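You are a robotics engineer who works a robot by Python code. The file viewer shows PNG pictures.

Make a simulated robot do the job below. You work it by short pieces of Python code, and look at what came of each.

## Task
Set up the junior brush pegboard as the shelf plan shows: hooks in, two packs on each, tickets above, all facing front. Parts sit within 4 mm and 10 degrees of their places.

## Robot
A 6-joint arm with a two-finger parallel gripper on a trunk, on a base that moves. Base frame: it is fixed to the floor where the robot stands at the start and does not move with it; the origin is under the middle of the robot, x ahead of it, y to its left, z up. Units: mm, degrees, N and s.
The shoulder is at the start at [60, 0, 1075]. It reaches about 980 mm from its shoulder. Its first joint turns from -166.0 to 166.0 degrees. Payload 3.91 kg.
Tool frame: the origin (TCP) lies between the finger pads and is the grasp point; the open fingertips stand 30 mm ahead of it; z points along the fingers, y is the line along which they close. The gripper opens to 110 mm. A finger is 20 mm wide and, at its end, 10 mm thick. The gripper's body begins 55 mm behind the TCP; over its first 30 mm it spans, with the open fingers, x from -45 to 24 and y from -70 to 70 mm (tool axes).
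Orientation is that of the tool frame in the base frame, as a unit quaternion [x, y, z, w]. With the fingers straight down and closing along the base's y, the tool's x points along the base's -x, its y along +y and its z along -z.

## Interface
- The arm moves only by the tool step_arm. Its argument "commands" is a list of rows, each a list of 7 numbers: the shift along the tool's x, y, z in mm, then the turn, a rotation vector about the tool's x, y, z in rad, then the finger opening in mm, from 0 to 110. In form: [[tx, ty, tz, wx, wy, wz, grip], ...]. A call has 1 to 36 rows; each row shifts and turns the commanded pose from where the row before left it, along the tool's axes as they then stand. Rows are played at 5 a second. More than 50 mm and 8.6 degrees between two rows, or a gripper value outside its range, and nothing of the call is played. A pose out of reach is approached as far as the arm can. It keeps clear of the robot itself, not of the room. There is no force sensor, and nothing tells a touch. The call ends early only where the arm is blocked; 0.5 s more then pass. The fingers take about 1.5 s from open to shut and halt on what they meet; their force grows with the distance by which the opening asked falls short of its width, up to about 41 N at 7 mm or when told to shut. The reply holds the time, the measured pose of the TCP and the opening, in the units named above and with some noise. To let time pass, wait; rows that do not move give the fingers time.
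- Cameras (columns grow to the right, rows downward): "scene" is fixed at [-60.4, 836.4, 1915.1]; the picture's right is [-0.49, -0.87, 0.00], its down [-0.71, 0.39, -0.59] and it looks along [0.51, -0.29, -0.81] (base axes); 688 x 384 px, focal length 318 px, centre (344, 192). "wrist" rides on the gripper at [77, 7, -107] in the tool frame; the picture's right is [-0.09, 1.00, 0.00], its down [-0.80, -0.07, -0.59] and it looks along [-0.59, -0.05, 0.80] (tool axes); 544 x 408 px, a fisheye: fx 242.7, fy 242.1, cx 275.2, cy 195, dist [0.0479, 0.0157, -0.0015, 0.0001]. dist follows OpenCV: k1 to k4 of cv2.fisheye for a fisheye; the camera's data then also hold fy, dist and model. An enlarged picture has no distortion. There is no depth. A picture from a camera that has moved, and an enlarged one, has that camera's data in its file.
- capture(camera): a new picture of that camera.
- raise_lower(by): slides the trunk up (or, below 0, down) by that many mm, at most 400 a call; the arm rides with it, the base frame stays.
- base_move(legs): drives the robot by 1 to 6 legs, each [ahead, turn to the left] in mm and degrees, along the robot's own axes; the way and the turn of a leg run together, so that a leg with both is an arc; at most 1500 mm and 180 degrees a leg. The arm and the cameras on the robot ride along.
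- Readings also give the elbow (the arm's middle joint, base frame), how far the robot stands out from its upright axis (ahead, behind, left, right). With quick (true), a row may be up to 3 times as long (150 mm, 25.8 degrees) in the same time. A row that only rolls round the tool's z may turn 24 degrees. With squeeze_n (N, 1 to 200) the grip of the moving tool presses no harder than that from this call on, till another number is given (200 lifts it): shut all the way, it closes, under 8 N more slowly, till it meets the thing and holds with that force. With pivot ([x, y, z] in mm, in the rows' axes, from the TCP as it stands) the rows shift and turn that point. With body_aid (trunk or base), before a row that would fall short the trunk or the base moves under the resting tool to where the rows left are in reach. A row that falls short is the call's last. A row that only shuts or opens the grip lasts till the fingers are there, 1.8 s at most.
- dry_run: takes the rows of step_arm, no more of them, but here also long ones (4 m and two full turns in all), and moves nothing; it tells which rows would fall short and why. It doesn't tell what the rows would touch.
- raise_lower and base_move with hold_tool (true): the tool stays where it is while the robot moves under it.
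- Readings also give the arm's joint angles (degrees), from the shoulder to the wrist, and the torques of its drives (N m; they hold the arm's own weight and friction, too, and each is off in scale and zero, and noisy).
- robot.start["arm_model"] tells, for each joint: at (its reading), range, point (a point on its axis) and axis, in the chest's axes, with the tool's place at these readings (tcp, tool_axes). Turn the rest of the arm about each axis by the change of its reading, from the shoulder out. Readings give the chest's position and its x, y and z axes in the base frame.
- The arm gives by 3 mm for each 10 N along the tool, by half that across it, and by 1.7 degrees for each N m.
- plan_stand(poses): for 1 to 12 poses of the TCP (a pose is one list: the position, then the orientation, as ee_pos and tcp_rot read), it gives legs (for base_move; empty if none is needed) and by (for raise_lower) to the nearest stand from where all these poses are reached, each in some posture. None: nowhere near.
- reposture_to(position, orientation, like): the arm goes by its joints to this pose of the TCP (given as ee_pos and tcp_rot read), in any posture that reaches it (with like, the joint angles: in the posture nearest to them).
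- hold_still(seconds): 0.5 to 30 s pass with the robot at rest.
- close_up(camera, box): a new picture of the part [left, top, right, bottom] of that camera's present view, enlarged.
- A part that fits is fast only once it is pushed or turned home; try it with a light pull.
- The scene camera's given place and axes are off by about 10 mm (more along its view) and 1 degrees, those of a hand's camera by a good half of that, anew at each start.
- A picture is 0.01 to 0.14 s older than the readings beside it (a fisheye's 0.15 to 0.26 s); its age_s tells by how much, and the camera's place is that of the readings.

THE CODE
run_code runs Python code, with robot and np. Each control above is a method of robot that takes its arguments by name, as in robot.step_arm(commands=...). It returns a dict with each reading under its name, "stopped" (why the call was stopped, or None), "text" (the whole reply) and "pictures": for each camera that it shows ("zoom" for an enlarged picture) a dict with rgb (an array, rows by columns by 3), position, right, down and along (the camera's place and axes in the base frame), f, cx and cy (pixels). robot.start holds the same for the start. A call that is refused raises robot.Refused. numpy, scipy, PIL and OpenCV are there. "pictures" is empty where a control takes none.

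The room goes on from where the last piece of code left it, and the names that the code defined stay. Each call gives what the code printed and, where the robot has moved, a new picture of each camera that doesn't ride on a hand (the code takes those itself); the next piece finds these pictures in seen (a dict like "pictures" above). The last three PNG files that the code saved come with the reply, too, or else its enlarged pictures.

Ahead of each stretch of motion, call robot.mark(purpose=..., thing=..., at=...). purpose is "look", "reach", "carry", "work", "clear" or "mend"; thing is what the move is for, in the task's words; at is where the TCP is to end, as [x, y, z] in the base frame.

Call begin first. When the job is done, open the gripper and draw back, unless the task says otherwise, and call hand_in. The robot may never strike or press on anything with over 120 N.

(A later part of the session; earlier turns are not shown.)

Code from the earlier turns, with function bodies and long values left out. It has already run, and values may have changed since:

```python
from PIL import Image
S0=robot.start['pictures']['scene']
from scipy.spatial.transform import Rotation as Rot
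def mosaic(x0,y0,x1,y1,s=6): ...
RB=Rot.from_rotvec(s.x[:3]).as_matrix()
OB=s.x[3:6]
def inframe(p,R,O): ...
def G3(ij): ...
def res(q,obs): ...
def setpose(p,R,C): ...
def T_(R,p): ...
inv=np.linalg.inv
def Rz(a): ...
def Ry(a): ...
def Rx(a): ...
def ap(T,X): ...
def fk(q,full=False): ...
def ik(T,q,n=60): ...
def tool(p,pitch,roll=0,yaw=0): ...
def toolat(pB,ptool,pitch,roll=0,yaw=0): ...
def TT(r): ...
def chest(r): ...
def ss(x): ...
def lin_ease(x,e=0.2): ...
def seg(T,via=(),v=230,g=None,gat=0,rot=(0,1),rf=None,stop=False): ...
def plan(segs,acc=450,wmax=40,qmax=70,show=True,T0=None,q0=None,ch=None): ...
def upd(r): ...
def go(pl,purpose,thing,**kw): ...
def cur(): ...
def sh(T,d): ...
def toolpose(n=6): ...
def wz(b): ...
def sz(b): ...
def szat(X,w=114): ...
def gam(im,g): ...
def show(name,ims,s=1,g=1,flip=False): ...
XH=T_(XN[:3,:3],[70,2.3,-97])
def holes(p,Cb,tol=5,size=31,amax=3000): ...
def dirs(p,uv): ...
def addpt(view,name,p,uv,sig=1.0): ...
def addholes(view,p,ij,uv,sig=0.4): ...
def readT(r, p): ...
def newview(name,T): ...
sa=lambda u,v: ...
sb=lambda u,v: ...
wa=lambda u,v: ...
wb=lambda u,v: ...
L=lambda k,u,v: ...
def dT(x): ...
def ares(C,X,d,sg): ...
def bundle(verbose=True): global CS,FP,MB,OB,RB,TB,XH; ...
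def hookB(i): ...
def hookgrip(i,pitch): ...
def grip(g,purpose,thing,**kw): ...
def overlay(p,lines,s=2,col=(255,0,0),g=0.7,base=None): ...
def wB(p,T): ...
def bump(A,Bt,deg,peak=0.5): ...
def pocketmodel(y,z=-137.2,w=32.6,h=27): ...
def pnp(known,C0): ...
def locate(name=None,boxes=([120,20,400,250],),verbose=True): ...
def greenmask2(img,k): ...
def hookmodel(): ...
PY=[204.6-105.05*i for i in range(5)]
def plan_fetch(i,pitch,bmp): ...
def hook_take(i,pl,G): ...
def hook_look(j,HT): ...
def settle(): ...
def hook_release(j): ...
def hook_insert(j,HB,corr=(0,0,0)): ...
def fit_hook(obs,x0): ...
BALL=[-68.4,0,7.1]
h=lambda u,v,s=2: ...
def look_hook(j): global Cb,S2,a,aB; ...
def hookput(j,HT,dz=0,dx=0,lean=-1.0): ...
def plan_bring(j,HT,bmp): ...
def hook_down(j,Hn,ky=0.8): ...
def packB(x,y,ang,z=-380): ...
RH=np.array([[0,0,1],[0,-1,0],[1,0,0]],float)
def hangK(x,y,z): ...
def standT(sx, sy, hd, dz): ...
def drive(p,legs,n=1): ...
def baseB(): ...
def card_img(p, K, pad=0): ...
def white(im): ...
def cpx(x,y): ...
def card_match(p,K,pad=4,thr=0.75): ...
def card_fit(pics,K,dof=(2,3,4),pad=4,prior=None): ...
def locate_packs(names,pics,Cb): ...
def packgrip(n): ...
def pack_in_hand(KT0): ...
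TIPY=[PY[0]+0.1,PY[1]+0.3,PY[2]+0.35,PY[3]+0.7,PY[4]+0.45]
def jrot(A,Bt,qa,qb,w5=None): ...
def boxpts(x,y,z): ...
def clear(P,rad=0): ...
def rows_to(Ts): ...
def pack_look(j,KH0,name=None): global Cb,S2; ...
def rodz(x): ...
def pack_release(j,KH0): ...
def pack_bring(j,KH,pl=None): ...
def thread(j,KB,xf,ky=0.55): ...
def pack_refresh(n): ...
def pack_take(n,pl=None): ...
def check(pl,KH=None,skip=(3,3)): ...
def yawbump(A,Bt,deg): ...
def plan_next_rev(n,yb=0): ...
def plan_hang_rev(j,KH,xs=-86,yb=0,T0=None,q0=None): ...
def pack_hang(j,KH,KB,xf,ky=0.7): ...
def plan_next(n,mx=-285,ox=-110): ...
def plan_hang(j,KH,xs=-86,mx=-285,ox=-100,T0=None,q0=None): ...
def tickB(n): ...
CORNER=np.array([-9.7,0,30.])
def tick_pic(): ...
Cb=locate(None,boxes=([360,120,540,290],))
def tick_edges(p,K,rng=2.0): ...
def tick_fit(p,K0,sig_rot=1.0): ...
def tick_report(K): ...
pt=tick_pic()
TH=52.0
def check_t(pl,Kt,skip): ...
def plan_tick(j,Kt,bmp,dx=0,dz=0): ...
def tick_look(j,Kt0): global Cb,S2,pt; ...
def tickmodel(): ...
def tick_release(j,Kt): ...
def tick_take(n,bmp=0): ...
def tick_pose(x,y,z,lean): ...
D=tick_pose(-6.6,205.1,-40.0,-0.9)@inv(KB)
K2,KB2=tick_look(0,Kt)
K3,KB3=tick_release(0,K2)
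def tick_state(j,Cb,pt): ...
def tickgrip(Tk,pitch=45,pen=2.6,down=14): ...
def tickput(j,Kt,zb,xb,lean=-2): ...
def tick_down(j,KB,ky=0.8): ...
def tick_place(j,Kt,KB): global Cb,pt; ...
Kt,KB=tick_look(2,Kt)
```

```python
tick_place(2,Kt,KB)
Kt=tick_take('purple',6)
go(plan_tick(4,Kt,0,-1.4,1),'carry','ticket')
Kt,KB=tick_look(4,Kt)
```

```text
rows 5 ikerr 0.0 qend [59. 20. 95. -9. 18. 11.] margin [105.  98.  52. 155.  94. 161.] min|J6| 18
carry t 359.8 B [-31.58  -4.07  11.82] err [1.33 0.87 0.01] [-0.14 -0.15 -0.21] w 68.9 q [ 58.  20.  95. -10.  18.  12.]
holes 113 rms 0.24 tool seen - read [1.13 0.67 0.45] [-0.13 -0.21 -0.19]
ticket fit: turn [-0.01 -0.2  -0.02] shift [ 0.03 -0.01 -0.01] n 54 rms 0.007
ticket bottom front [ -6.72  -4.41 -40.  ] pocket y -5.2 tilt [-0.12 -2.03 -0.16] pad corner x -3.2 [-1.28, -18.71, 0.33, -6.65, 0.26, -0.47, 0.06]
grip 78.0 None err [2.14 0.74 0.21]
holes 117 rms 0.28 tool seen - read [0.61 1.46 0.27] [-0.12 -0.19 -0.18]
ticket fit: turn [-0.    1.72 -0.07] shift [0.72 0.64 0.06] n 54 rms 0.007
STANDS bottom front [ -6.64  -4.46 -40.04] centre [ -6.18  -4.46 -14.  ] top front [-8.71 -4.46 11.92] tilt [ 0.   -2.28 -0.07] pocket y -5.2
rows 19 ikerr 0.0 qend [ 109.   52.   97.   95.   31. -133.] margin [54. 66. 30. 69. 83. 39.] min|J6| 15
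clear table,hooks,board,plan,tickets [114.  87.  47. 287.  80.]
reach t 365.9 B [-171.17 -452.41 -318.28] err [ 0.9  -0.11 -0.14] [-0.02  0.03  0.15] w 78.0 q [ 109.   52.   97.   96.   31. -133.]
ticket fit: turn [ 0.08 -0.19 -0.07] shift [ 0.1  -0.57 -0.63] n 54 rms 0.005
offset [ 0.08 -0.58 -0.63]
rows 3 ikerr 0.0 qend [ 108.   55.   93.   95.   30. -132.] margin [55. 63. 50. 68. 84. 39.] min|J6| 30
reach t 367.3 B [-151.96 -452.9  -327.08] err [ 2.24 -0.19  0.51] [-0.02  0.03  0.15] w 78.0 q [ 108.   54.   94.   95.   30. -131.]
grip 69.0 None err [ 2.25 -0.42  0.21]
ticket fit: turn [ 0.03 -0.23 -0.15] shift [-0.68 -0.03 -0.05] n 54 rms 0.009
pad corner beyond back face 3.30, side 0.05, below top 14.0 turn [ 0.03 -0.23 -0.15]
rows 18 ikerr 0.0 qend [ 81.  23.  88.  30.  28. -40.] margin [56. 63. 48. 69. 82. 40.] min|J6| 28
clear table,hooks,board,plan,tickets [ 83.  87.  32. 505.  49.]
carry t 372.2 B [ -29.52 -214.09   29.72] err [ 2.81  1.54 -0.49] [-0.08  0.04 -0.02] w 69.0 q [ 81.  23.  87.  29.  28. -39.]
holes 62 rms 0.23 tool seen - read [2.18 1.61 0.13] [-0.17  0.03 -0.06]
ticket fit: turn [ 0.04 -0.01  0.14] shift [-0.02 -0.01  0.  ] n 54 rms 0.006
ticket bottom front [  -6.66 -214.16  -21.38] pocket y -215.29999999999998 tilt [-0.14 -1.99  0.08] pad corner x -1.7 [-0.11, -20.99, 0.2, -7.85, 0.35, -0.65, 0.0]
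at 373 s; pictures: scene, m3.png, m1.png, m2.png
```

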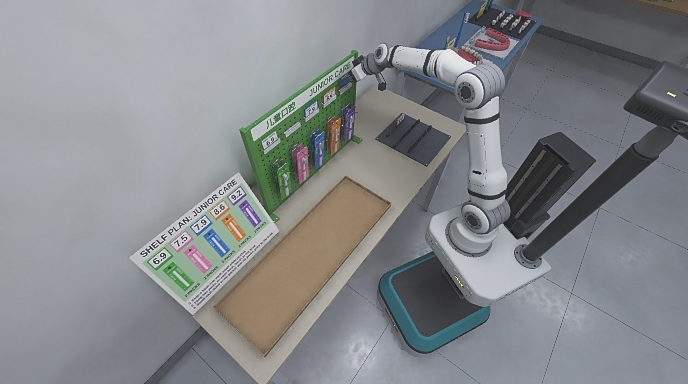

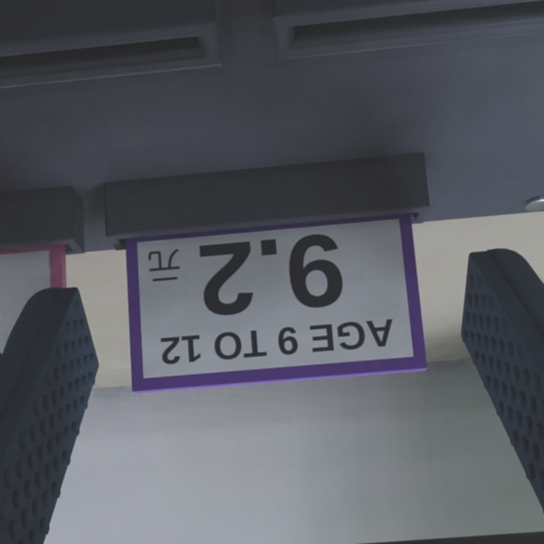

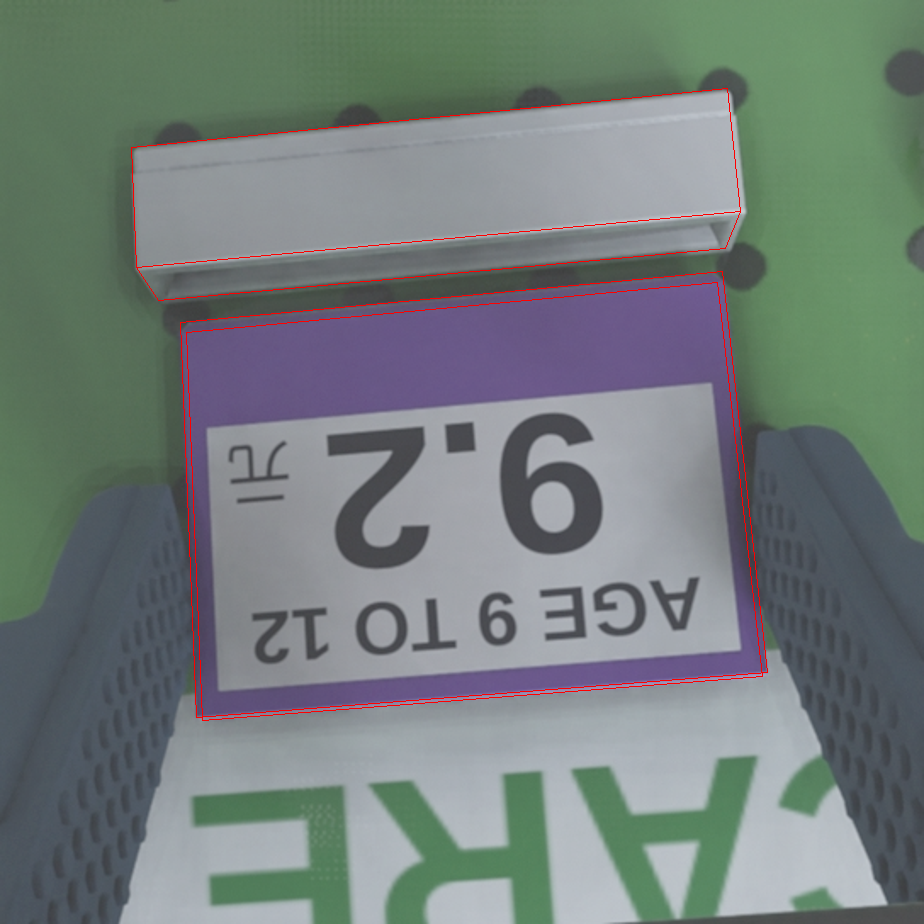

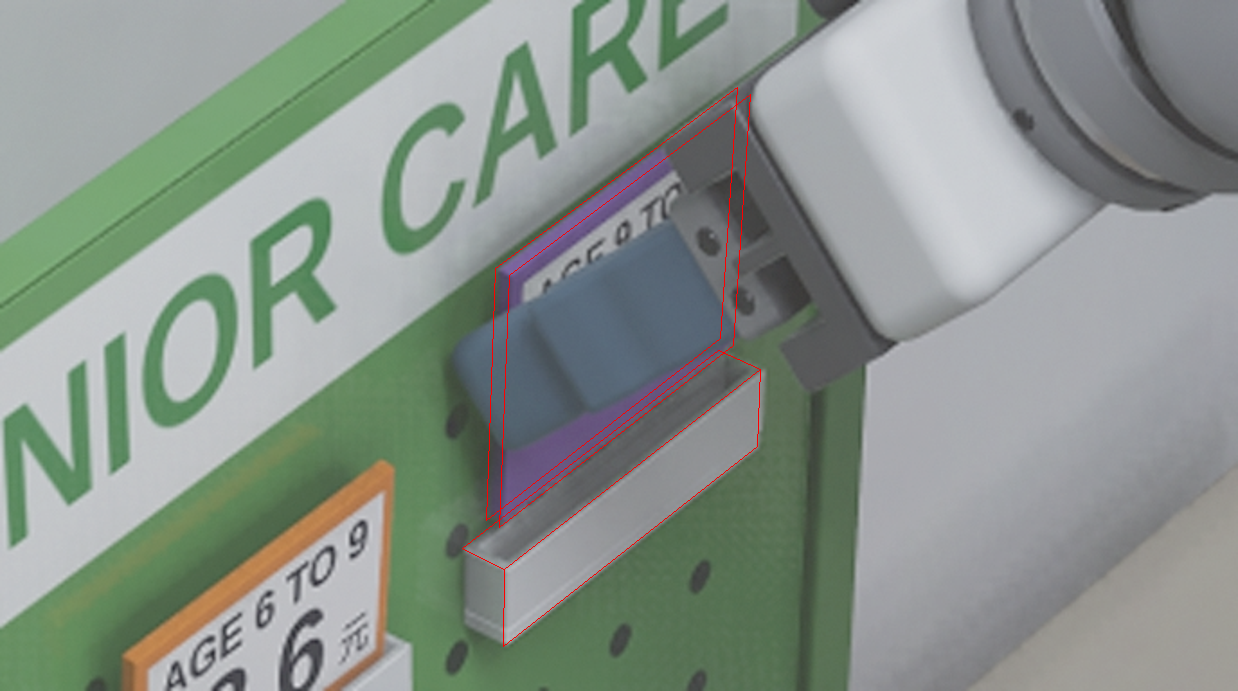

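```python
tick_place(4,Kt,KB)
Kt=tick_take('pink',3)
go(plan_tick(1,Kt,7,-1.6,1),'carry','ticket')
Kt,KB=tick_look(1,Kt)
```

```text
rows 5 ikerr 0.0 qend [ 81.  24.  89.  33.  25. -43.] margin [ 83.  94.  58. 131.  87. 129.] min|J6| 25
carry t 374.1 B [ -28.85 -216.87   12.42] err [ 3.58 -0.33  1.13] [-0.01 -0.13  0.03] w 69.0 q [ 81.  24.  89.  33.  25. -43.]
holes 61 rms 0.22 tool seen - read [2.03 0.95 0.84] [-0.04 -0.2  -0.12]
ticket fit: turn [-0.01 -0.04 -0.03] shift [-0.    0.01  0.  ] n 54 rms 0.006
ticket bottom front [  -6.68 -215.63  -39.49] pocket y -215.29999999999998 tilt [-0.02 -2.25 -0.02] pad corner x -1.8 [1.08, -19.72, 0.26, -7.05, -0.05, -0.37, -0.05]
grip 78.1 None err [2.42 0.27 0.73]
holes 60 rms 0.23 tool seen - read [1.34 0.32 0.7 ] [-0.06 -0.13 -0.13]
ticket fit: turn [-0.02  1.24  0.  ] shift [ 0.62 -0.4   0.04] n 54 rms 0.005
STANDS bottom front [  -6.48 -215.61  -40.06] centre [  -6.23 -215.6   -14.02] top front [  -8.98 -215.59   11.88] tilt [-0.02 -2.76  0.  ] pocket y -215.29999999999998
rows 16 ikerr 0.0 qend [ 115.   59.   81.   78.   35. -117.] margin [48. 59. 43. 86. 79. 55.] min|J6| 25
clear table,hooks,board,plan,tickets [122. 101.  50. 488.  88.]
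reach t 379.6 B [-167.73 -536.85 -318.48] err [ 4.34  1.35 -0.34] [0.13 0.   0.09] w 78.1 q [ 114.   59.   82.   78.   35. -117.]
ticket fit: turn [-0.04 -0.1  -0.03] shift [-0.54 -0.87 -0.29] n 54 rms 0.006
offset [-0.55 -0.86 -0.29]
rows 3 ikerr 0.0 qend [ 113.   61.   78.   77.   34. -115.] margin [49. 57. 66. 86. 80. 55.] min|J6| 34
reach t 381.1 B [-153.89 -538.76 -327.78] err [ 0.87  0.04 -0.43] [ 0.07  0.02 -0.06] w 78.1 q [ 113.   61.   78.   77.   34. -115.]
grip 69.1 None err [ 0.89 -0.18 -0.63]
ticket fit: turn [-0.02 -0.12 -0.  ] shift [ 0.49 -0.04  0.18] n 54 rms 0.010
pad corner beyond back face 2.13, side 0.04, below top 14.2 turn [-0.02 -0.12 -0.  ]
rows 24 ikerr 0.0 qend [ 47.  21.  90. -27.  25.  35.] margin [51. 57. 38. 87. 80. 57.] min|J6| 19
clear table,hooks,board,plan,tickets [ 88.  56.  30. 229.  54.]
carry t 387.2 B [-32.87 101.48  30.42] err [0.86 1.89 0.53] [-0.14  0.16 -0.12] w 69.1 q [ 47.  21.  90. -27.  26.  35.]
holes 91 rms 0.22 tool seen - read [0.34 0.9  0.45] [-0.16  0.21 -0.21]
ticket fit: turn [0.02 0.24 0.03] shift [-0.04  0.01 -0.07] n 54 rms 0.008
ticket bottom front [ -9.02 100.23 -21.22] pocket y 99.85 tilt [-0.14 -1.55 -0.18] pad corner x -4.9 [-0.1, -20.22, 0.57, -7.69, -0.13, -0.63, 0.0]
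at 388 s; pictures: scene, m3.png, m1.png, m2.png
```

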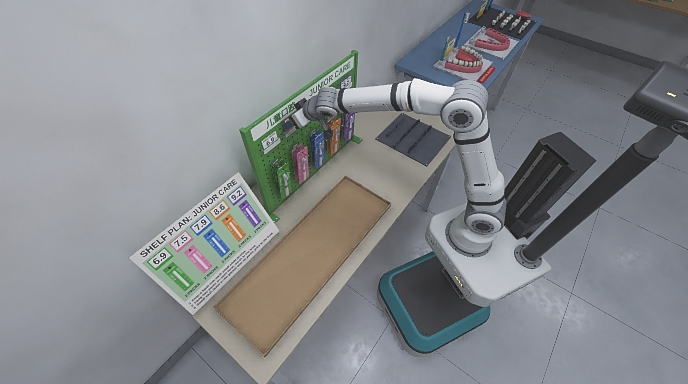

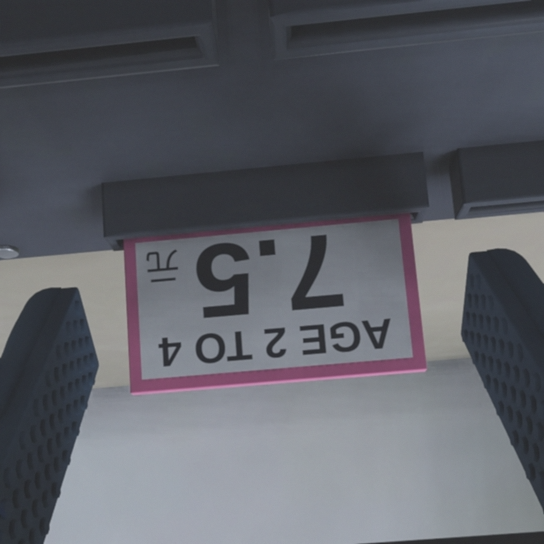

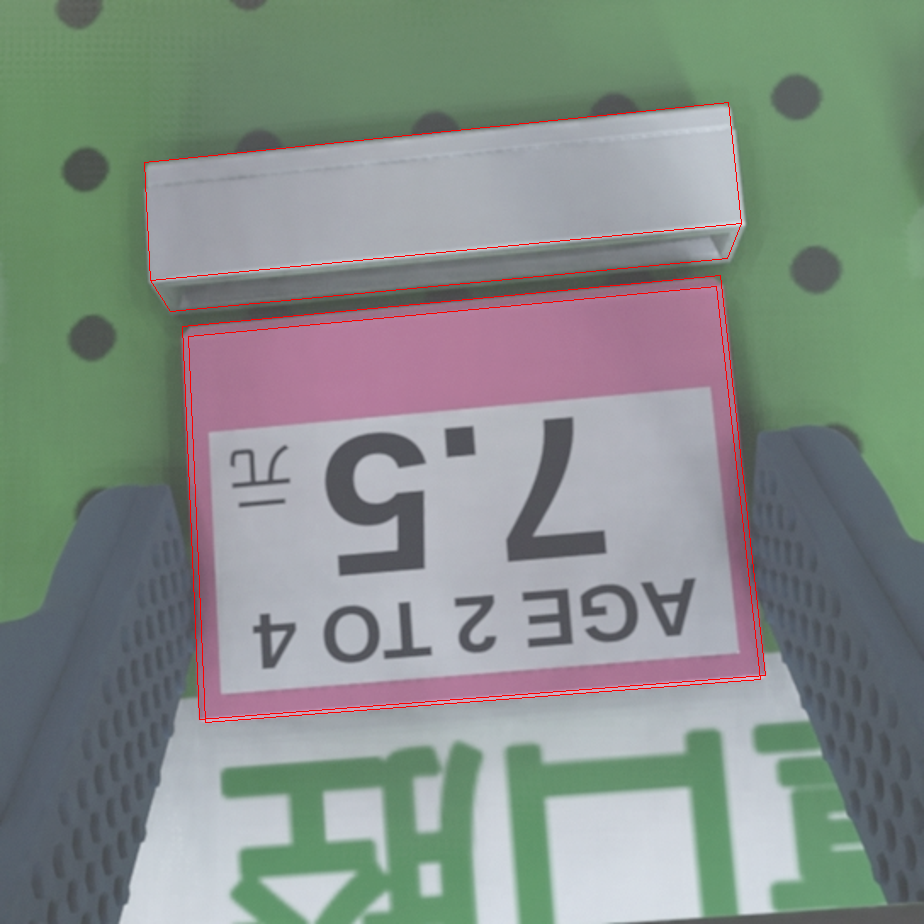

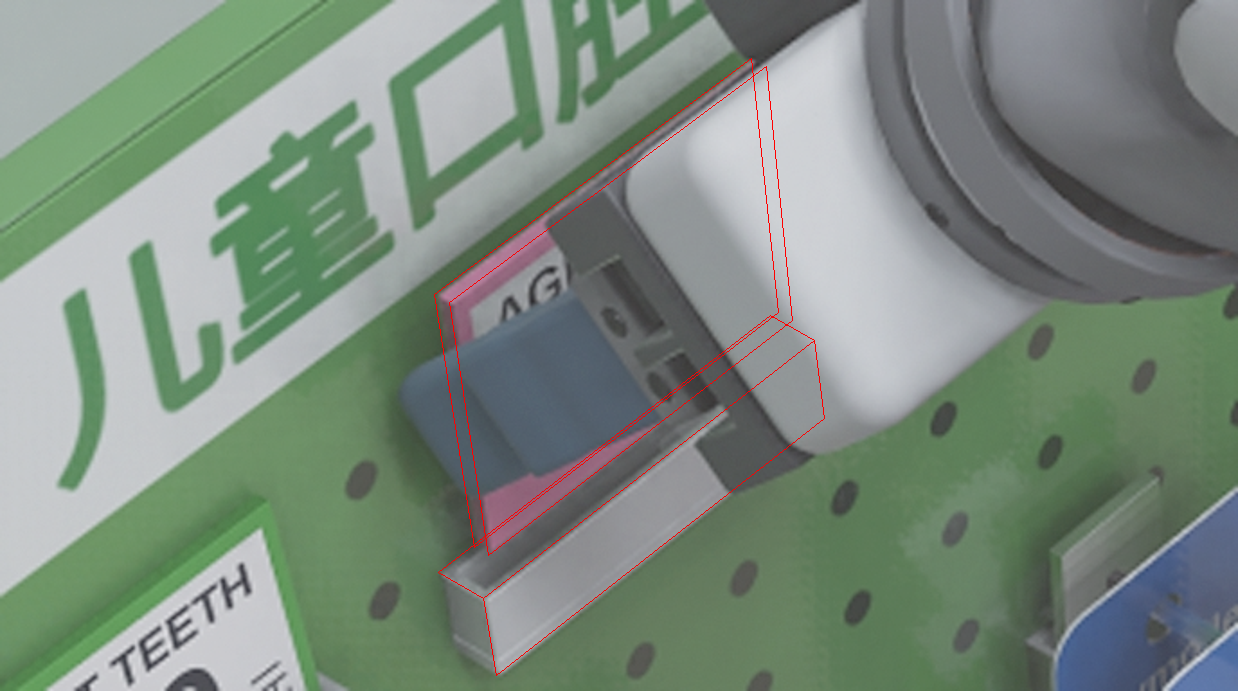

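```python
KBs=tick_place(1,Kt,KB)
b=ap(KBs,[0,0,-TH]);assert b[2]<-39
A=cur();out=sh(A,[-25,0,8]);E=tool([-270,-10,95],58)
pl=plan([seg(out,v=110),seg(E,via=[out[:3,3]+[-90,0,28]],g=110,gat=0.3,rot=(0,0.8))]);check_t(pl,None,(3,0))
t=robot.dry_run(commands=pl['rows'])['text'];assert t.startswith('every'),t
go(pl,'clear','ticket');settle()
Mf=inframe(mosaic(225,40,385,235,6),RB,OB);Image.fromarray(gam(Mf['rgb'],0.85)).save('m1.png')
wf=wz([110,20,440,250]);Image.fromarray(gam(wf['rgb'],0.85)).rotate(180).resize((1088,1088),Image.BICUBIC).save('m2.png')
```

```text
rows 5 ikerr 0.0 qend [ 47.  22.  91. -29.  23.  38.] margin [117.  96.  56. 135.  90. 134.] min|J6| 23
carry t 389.0 B [-29.87 100.87  12.12] err [1.59 1.59 1.3 ] [ 0.06  0.12 -0.03] w 69.1 q [ 47.  22.  91. -29.  24.  38.]
holes 99 rms 0.28 tool seen - read [0.95 1.39 0.62] [-0.08  0.12 -0.24]
ticket fit: turn [0.01 0.35 0.02] shift [-0.06 -0.    0.02] n 54 rms 0.007
ticket bottom front [ -6.31 100.48 -40.07] pocket y 99.85 tilt [-0.05 -1.3  -0.19] pad corner x -2.0 [-0.27, -19.48, 0.62, -7.46, -0.03, -0.48, -0.08]
grip 78.0 None err [1.5  1.63 1.  ]
holes 91 rms 0.25 tool seen - read [0.96 1.48 0.38] [-0.09  0.1  -0.24]
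ticket fit: turn [-0.02  0.38 -0.05] shift [ 0.31  0.57 -0.01] n 54 rms 0.008
STANDS bottom front [ -6.3  100.51 -40.1 ] centre [ -6.44 100.52 -14.06] top front [ -9.58 100.53  11.8 ] tilt [-0.02 -3.62 -0.05] pocket y 99.85
rows 10 ikerr 0.0 qend [ 57. -12. 114.  -4.  46.   8.] margin [107.  72.  33. 133.  69. 132.] min|J6| 23
clear table,hooks,board,plan,tickets [359. 111.  42. 185. 494.]
clear t 393.3 B [-268.77   -7.29   94.32] err [ 1.23  2.71 -0.68] [-0.13 -0.07  0.2 ] w 110.3 q [ 56. -12. 114.  -5.  46.   8.]
at 394 s; pictures: scene, m4.png, m1.png, m2.png
```

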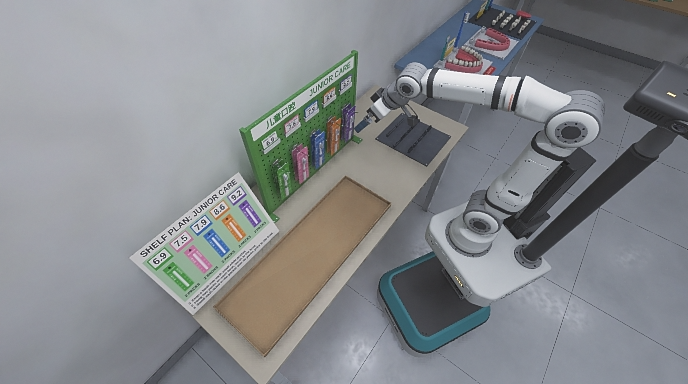

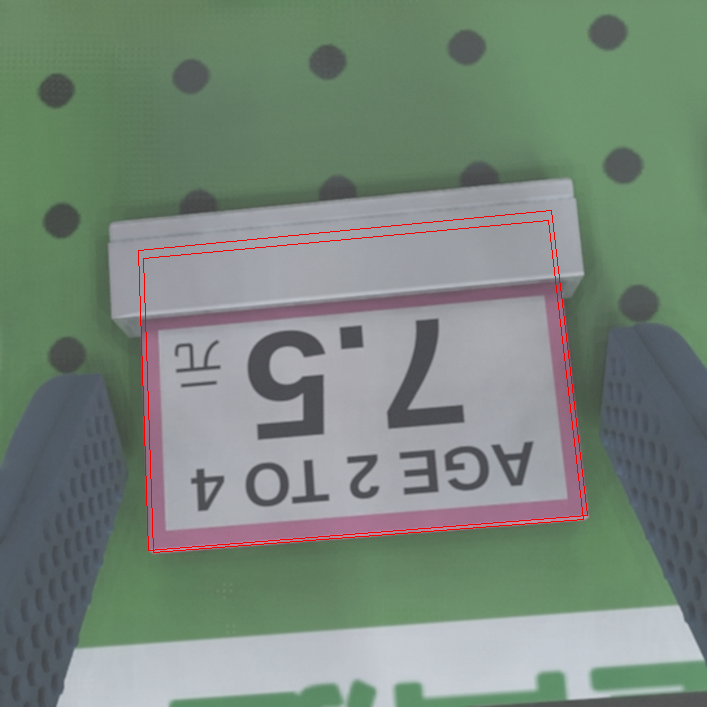

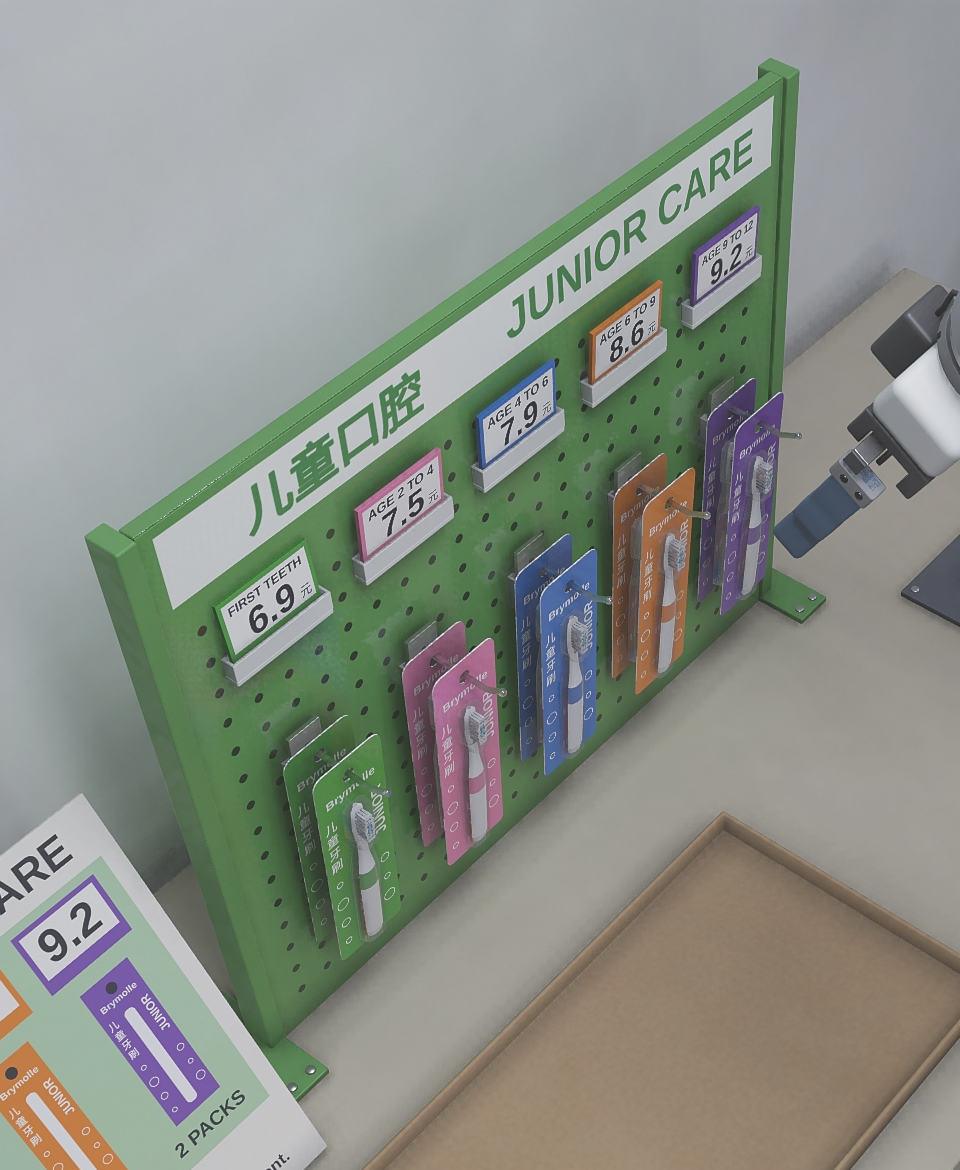

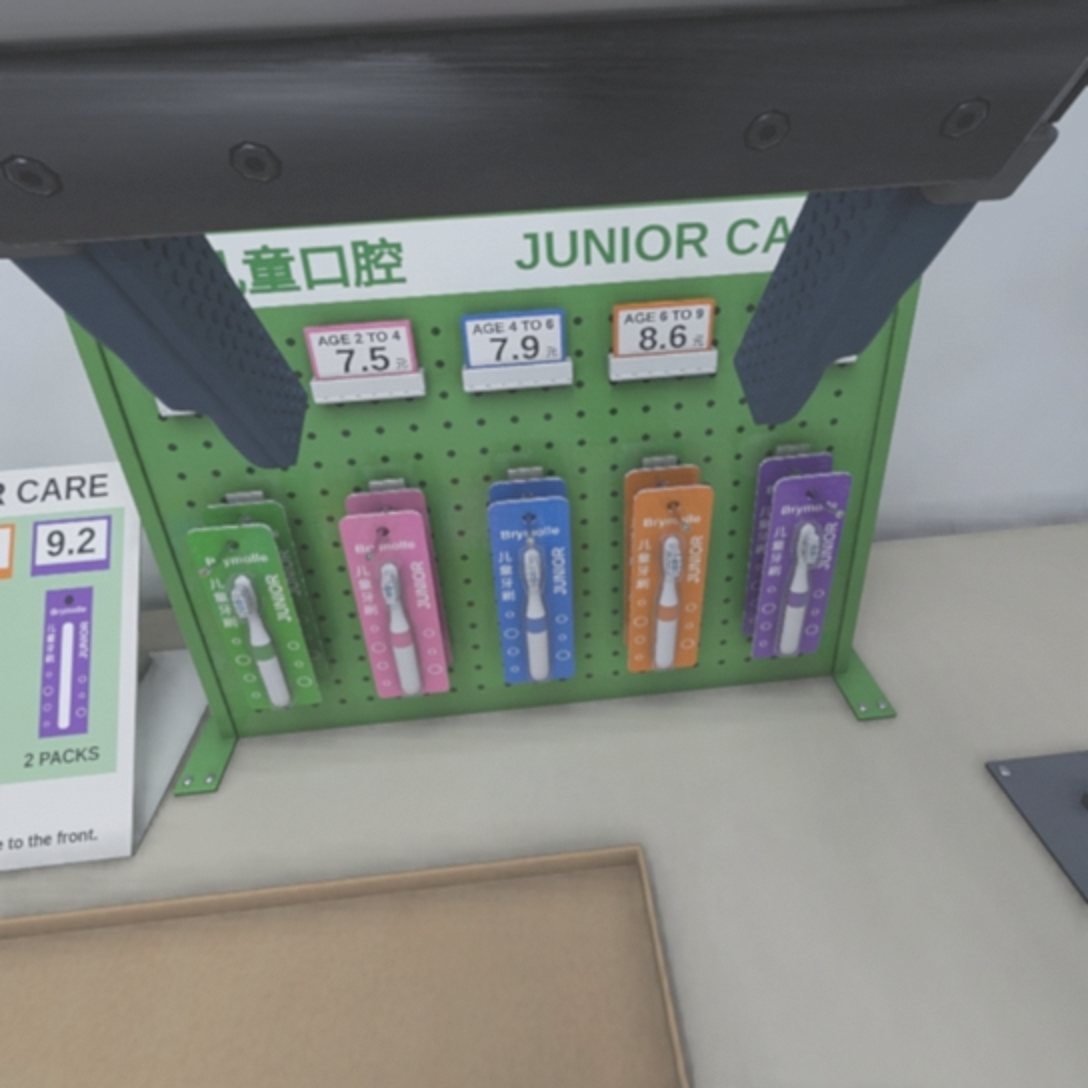

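```python
for j in range(5):
    K0=hangK(-41.6,TIPY[j]-0.4,-133.4);K0[:3,:3]=Ry(-3.3)@K0[:3,:3]
    K,nn,rms=card_fit([Mf],K0,dof=(0,1,2,4,5),pad=4)
    print('front pack',j,K[:3,3],'tilt',np.degrees(Rot.from_matrix(K[:3,:3]@RH.T).as_rotvec()),nn,round(rms,2))
ln=[]
for j,(x,y,l) in enumerate([(-6.8,205.3,4.5),(-6.3,100.5,-3.6),(-6.6,-4.5,-2.3),(-6.4,-109.4,-3.9),(-6.5,-215.6,-2.8)]):
    ln+=[ap(tick_pose(x,y,-40.05,l),[[0,35,-38],[0,35,0],[0,-35,0],[0,-35,-38]])]
    HS=T_(Ry(-2.7),[-7.3,TIPY[j],-129.3]);ln+=[ap(HS,[[0,13,15],[0,-13,15]]),ap(HS,[[-52.8,0,0],BALL])]
overlay(Mf,ln,2).crop((380,380,1680,1700)).save('m1.png')
Sf=robot.capture(camera='scene')['pictures']['scene']
show('m2',[S0['rgb'][:,110:560],Sf['rgb'][:,110:560]],1.8)
```

```text
front pack 0 [ -41.26  203.83 -133.38] tilt [ 0.67 -2.91  0.04] 17 0.05
front pack 1 [ -41.66   99.05 -133.4 ] tilt [ 0.51 -2.69  0.38] 16 0.05
front pack 2 [ -40.74   -5.49 -133.35] tilt [ 0.31 -2.67  0.26] 13 0.06
front pack 3 [ -41.79 -110.82 -133.41] tilt [ 0.8  -2.71  0.38] 11 0.07
front pack 4 [ -41.54 -214.84 -133.4 ] tilt [-0.19 -2.98  0.27] 11 0.08
at 394 s; pictures: m1.png, m2.png
```

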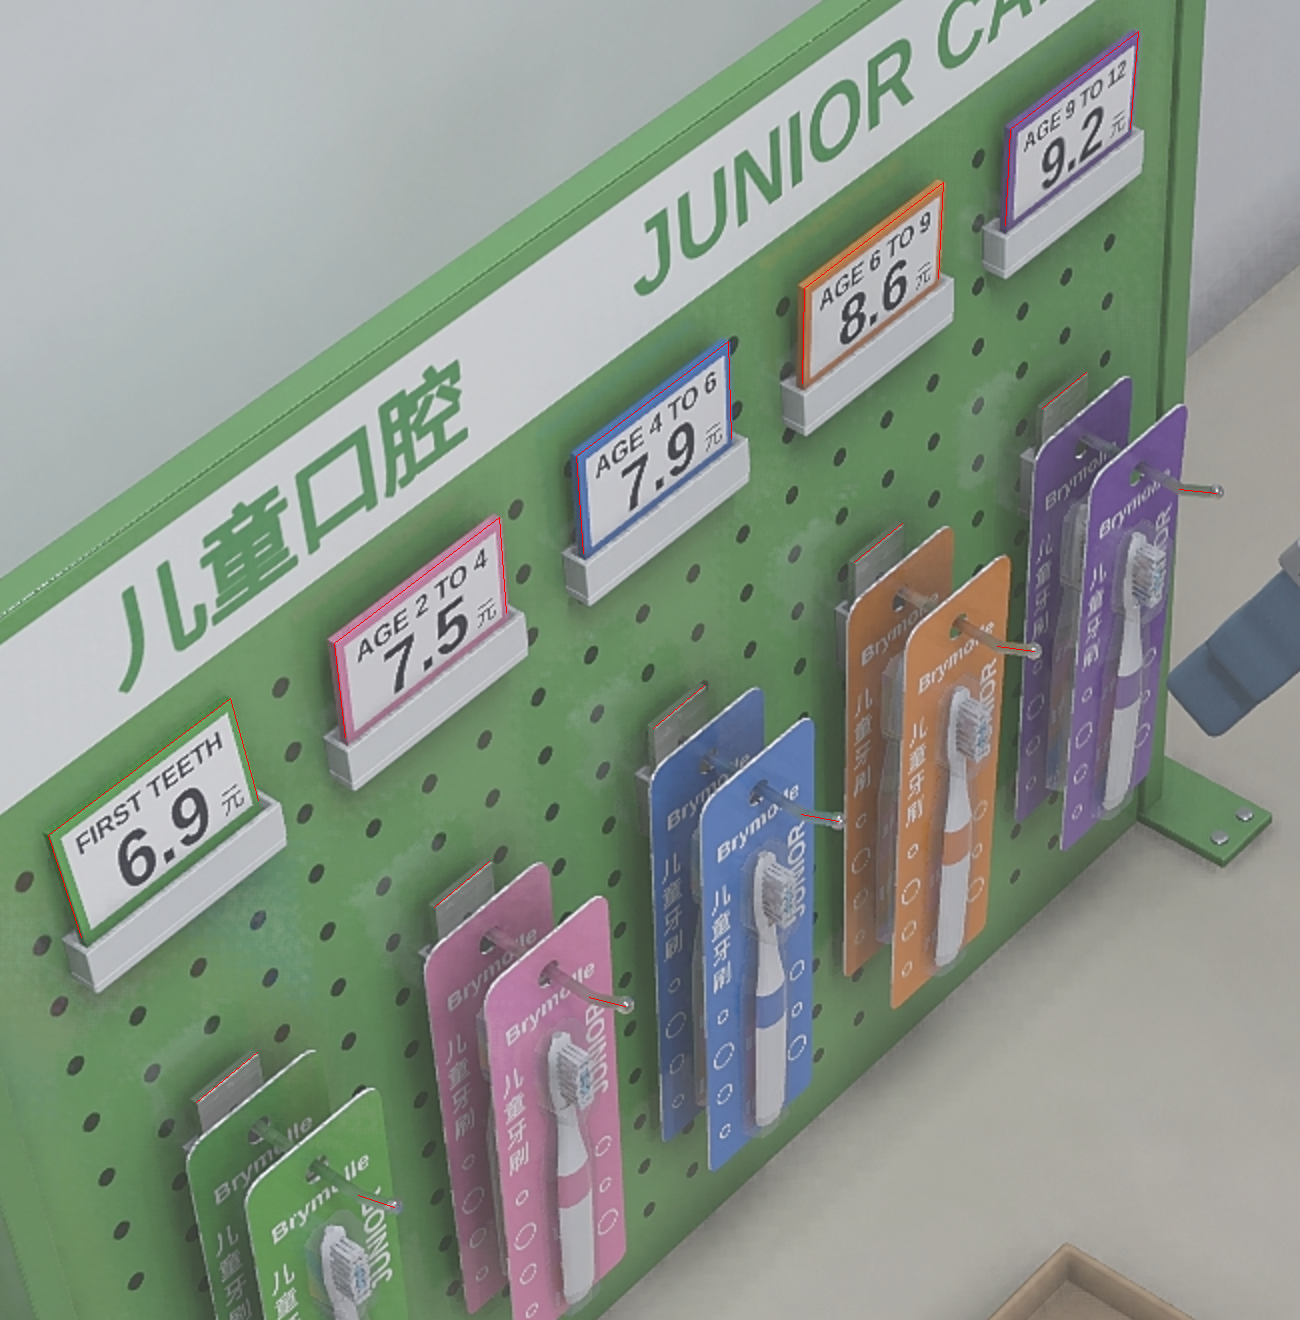

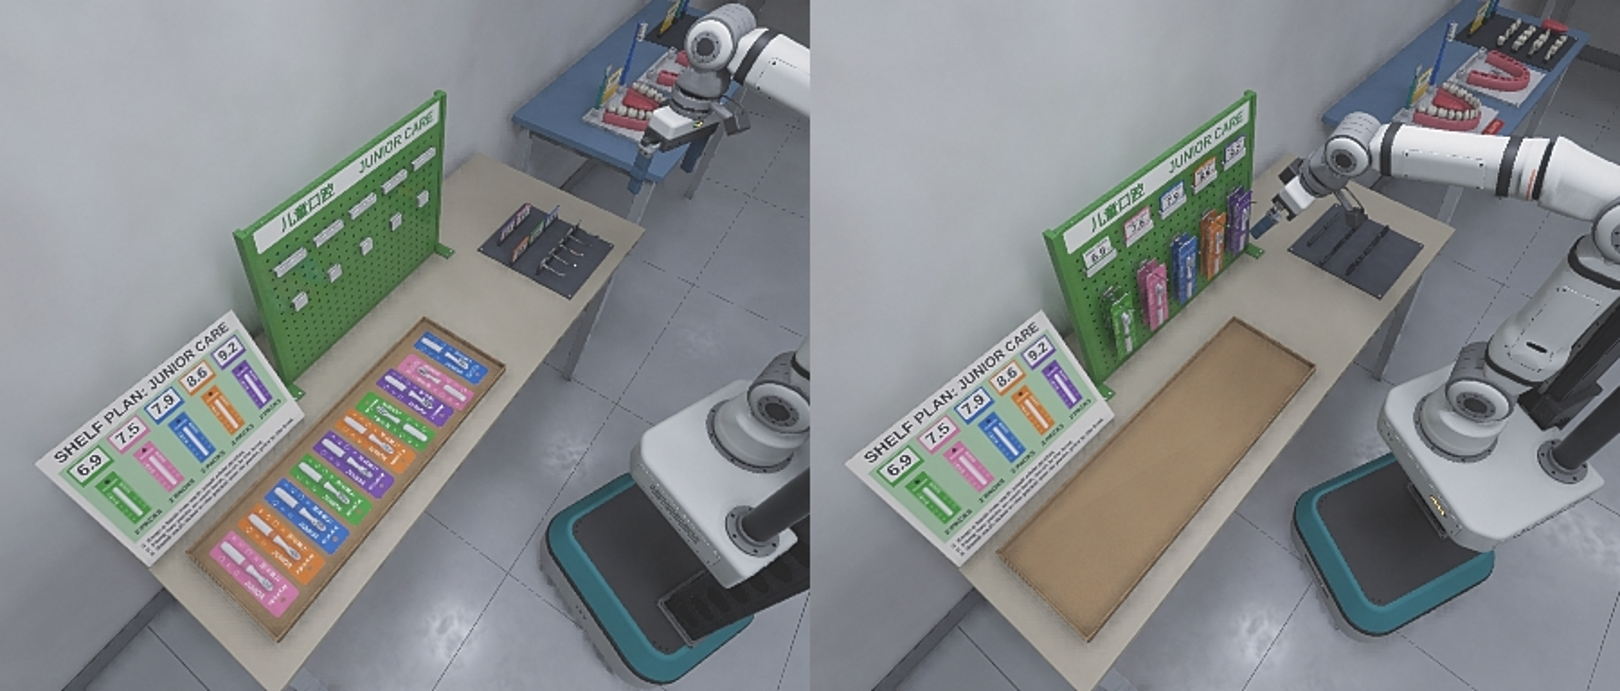

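Request:
hand_in()

```text
Handed in.
```

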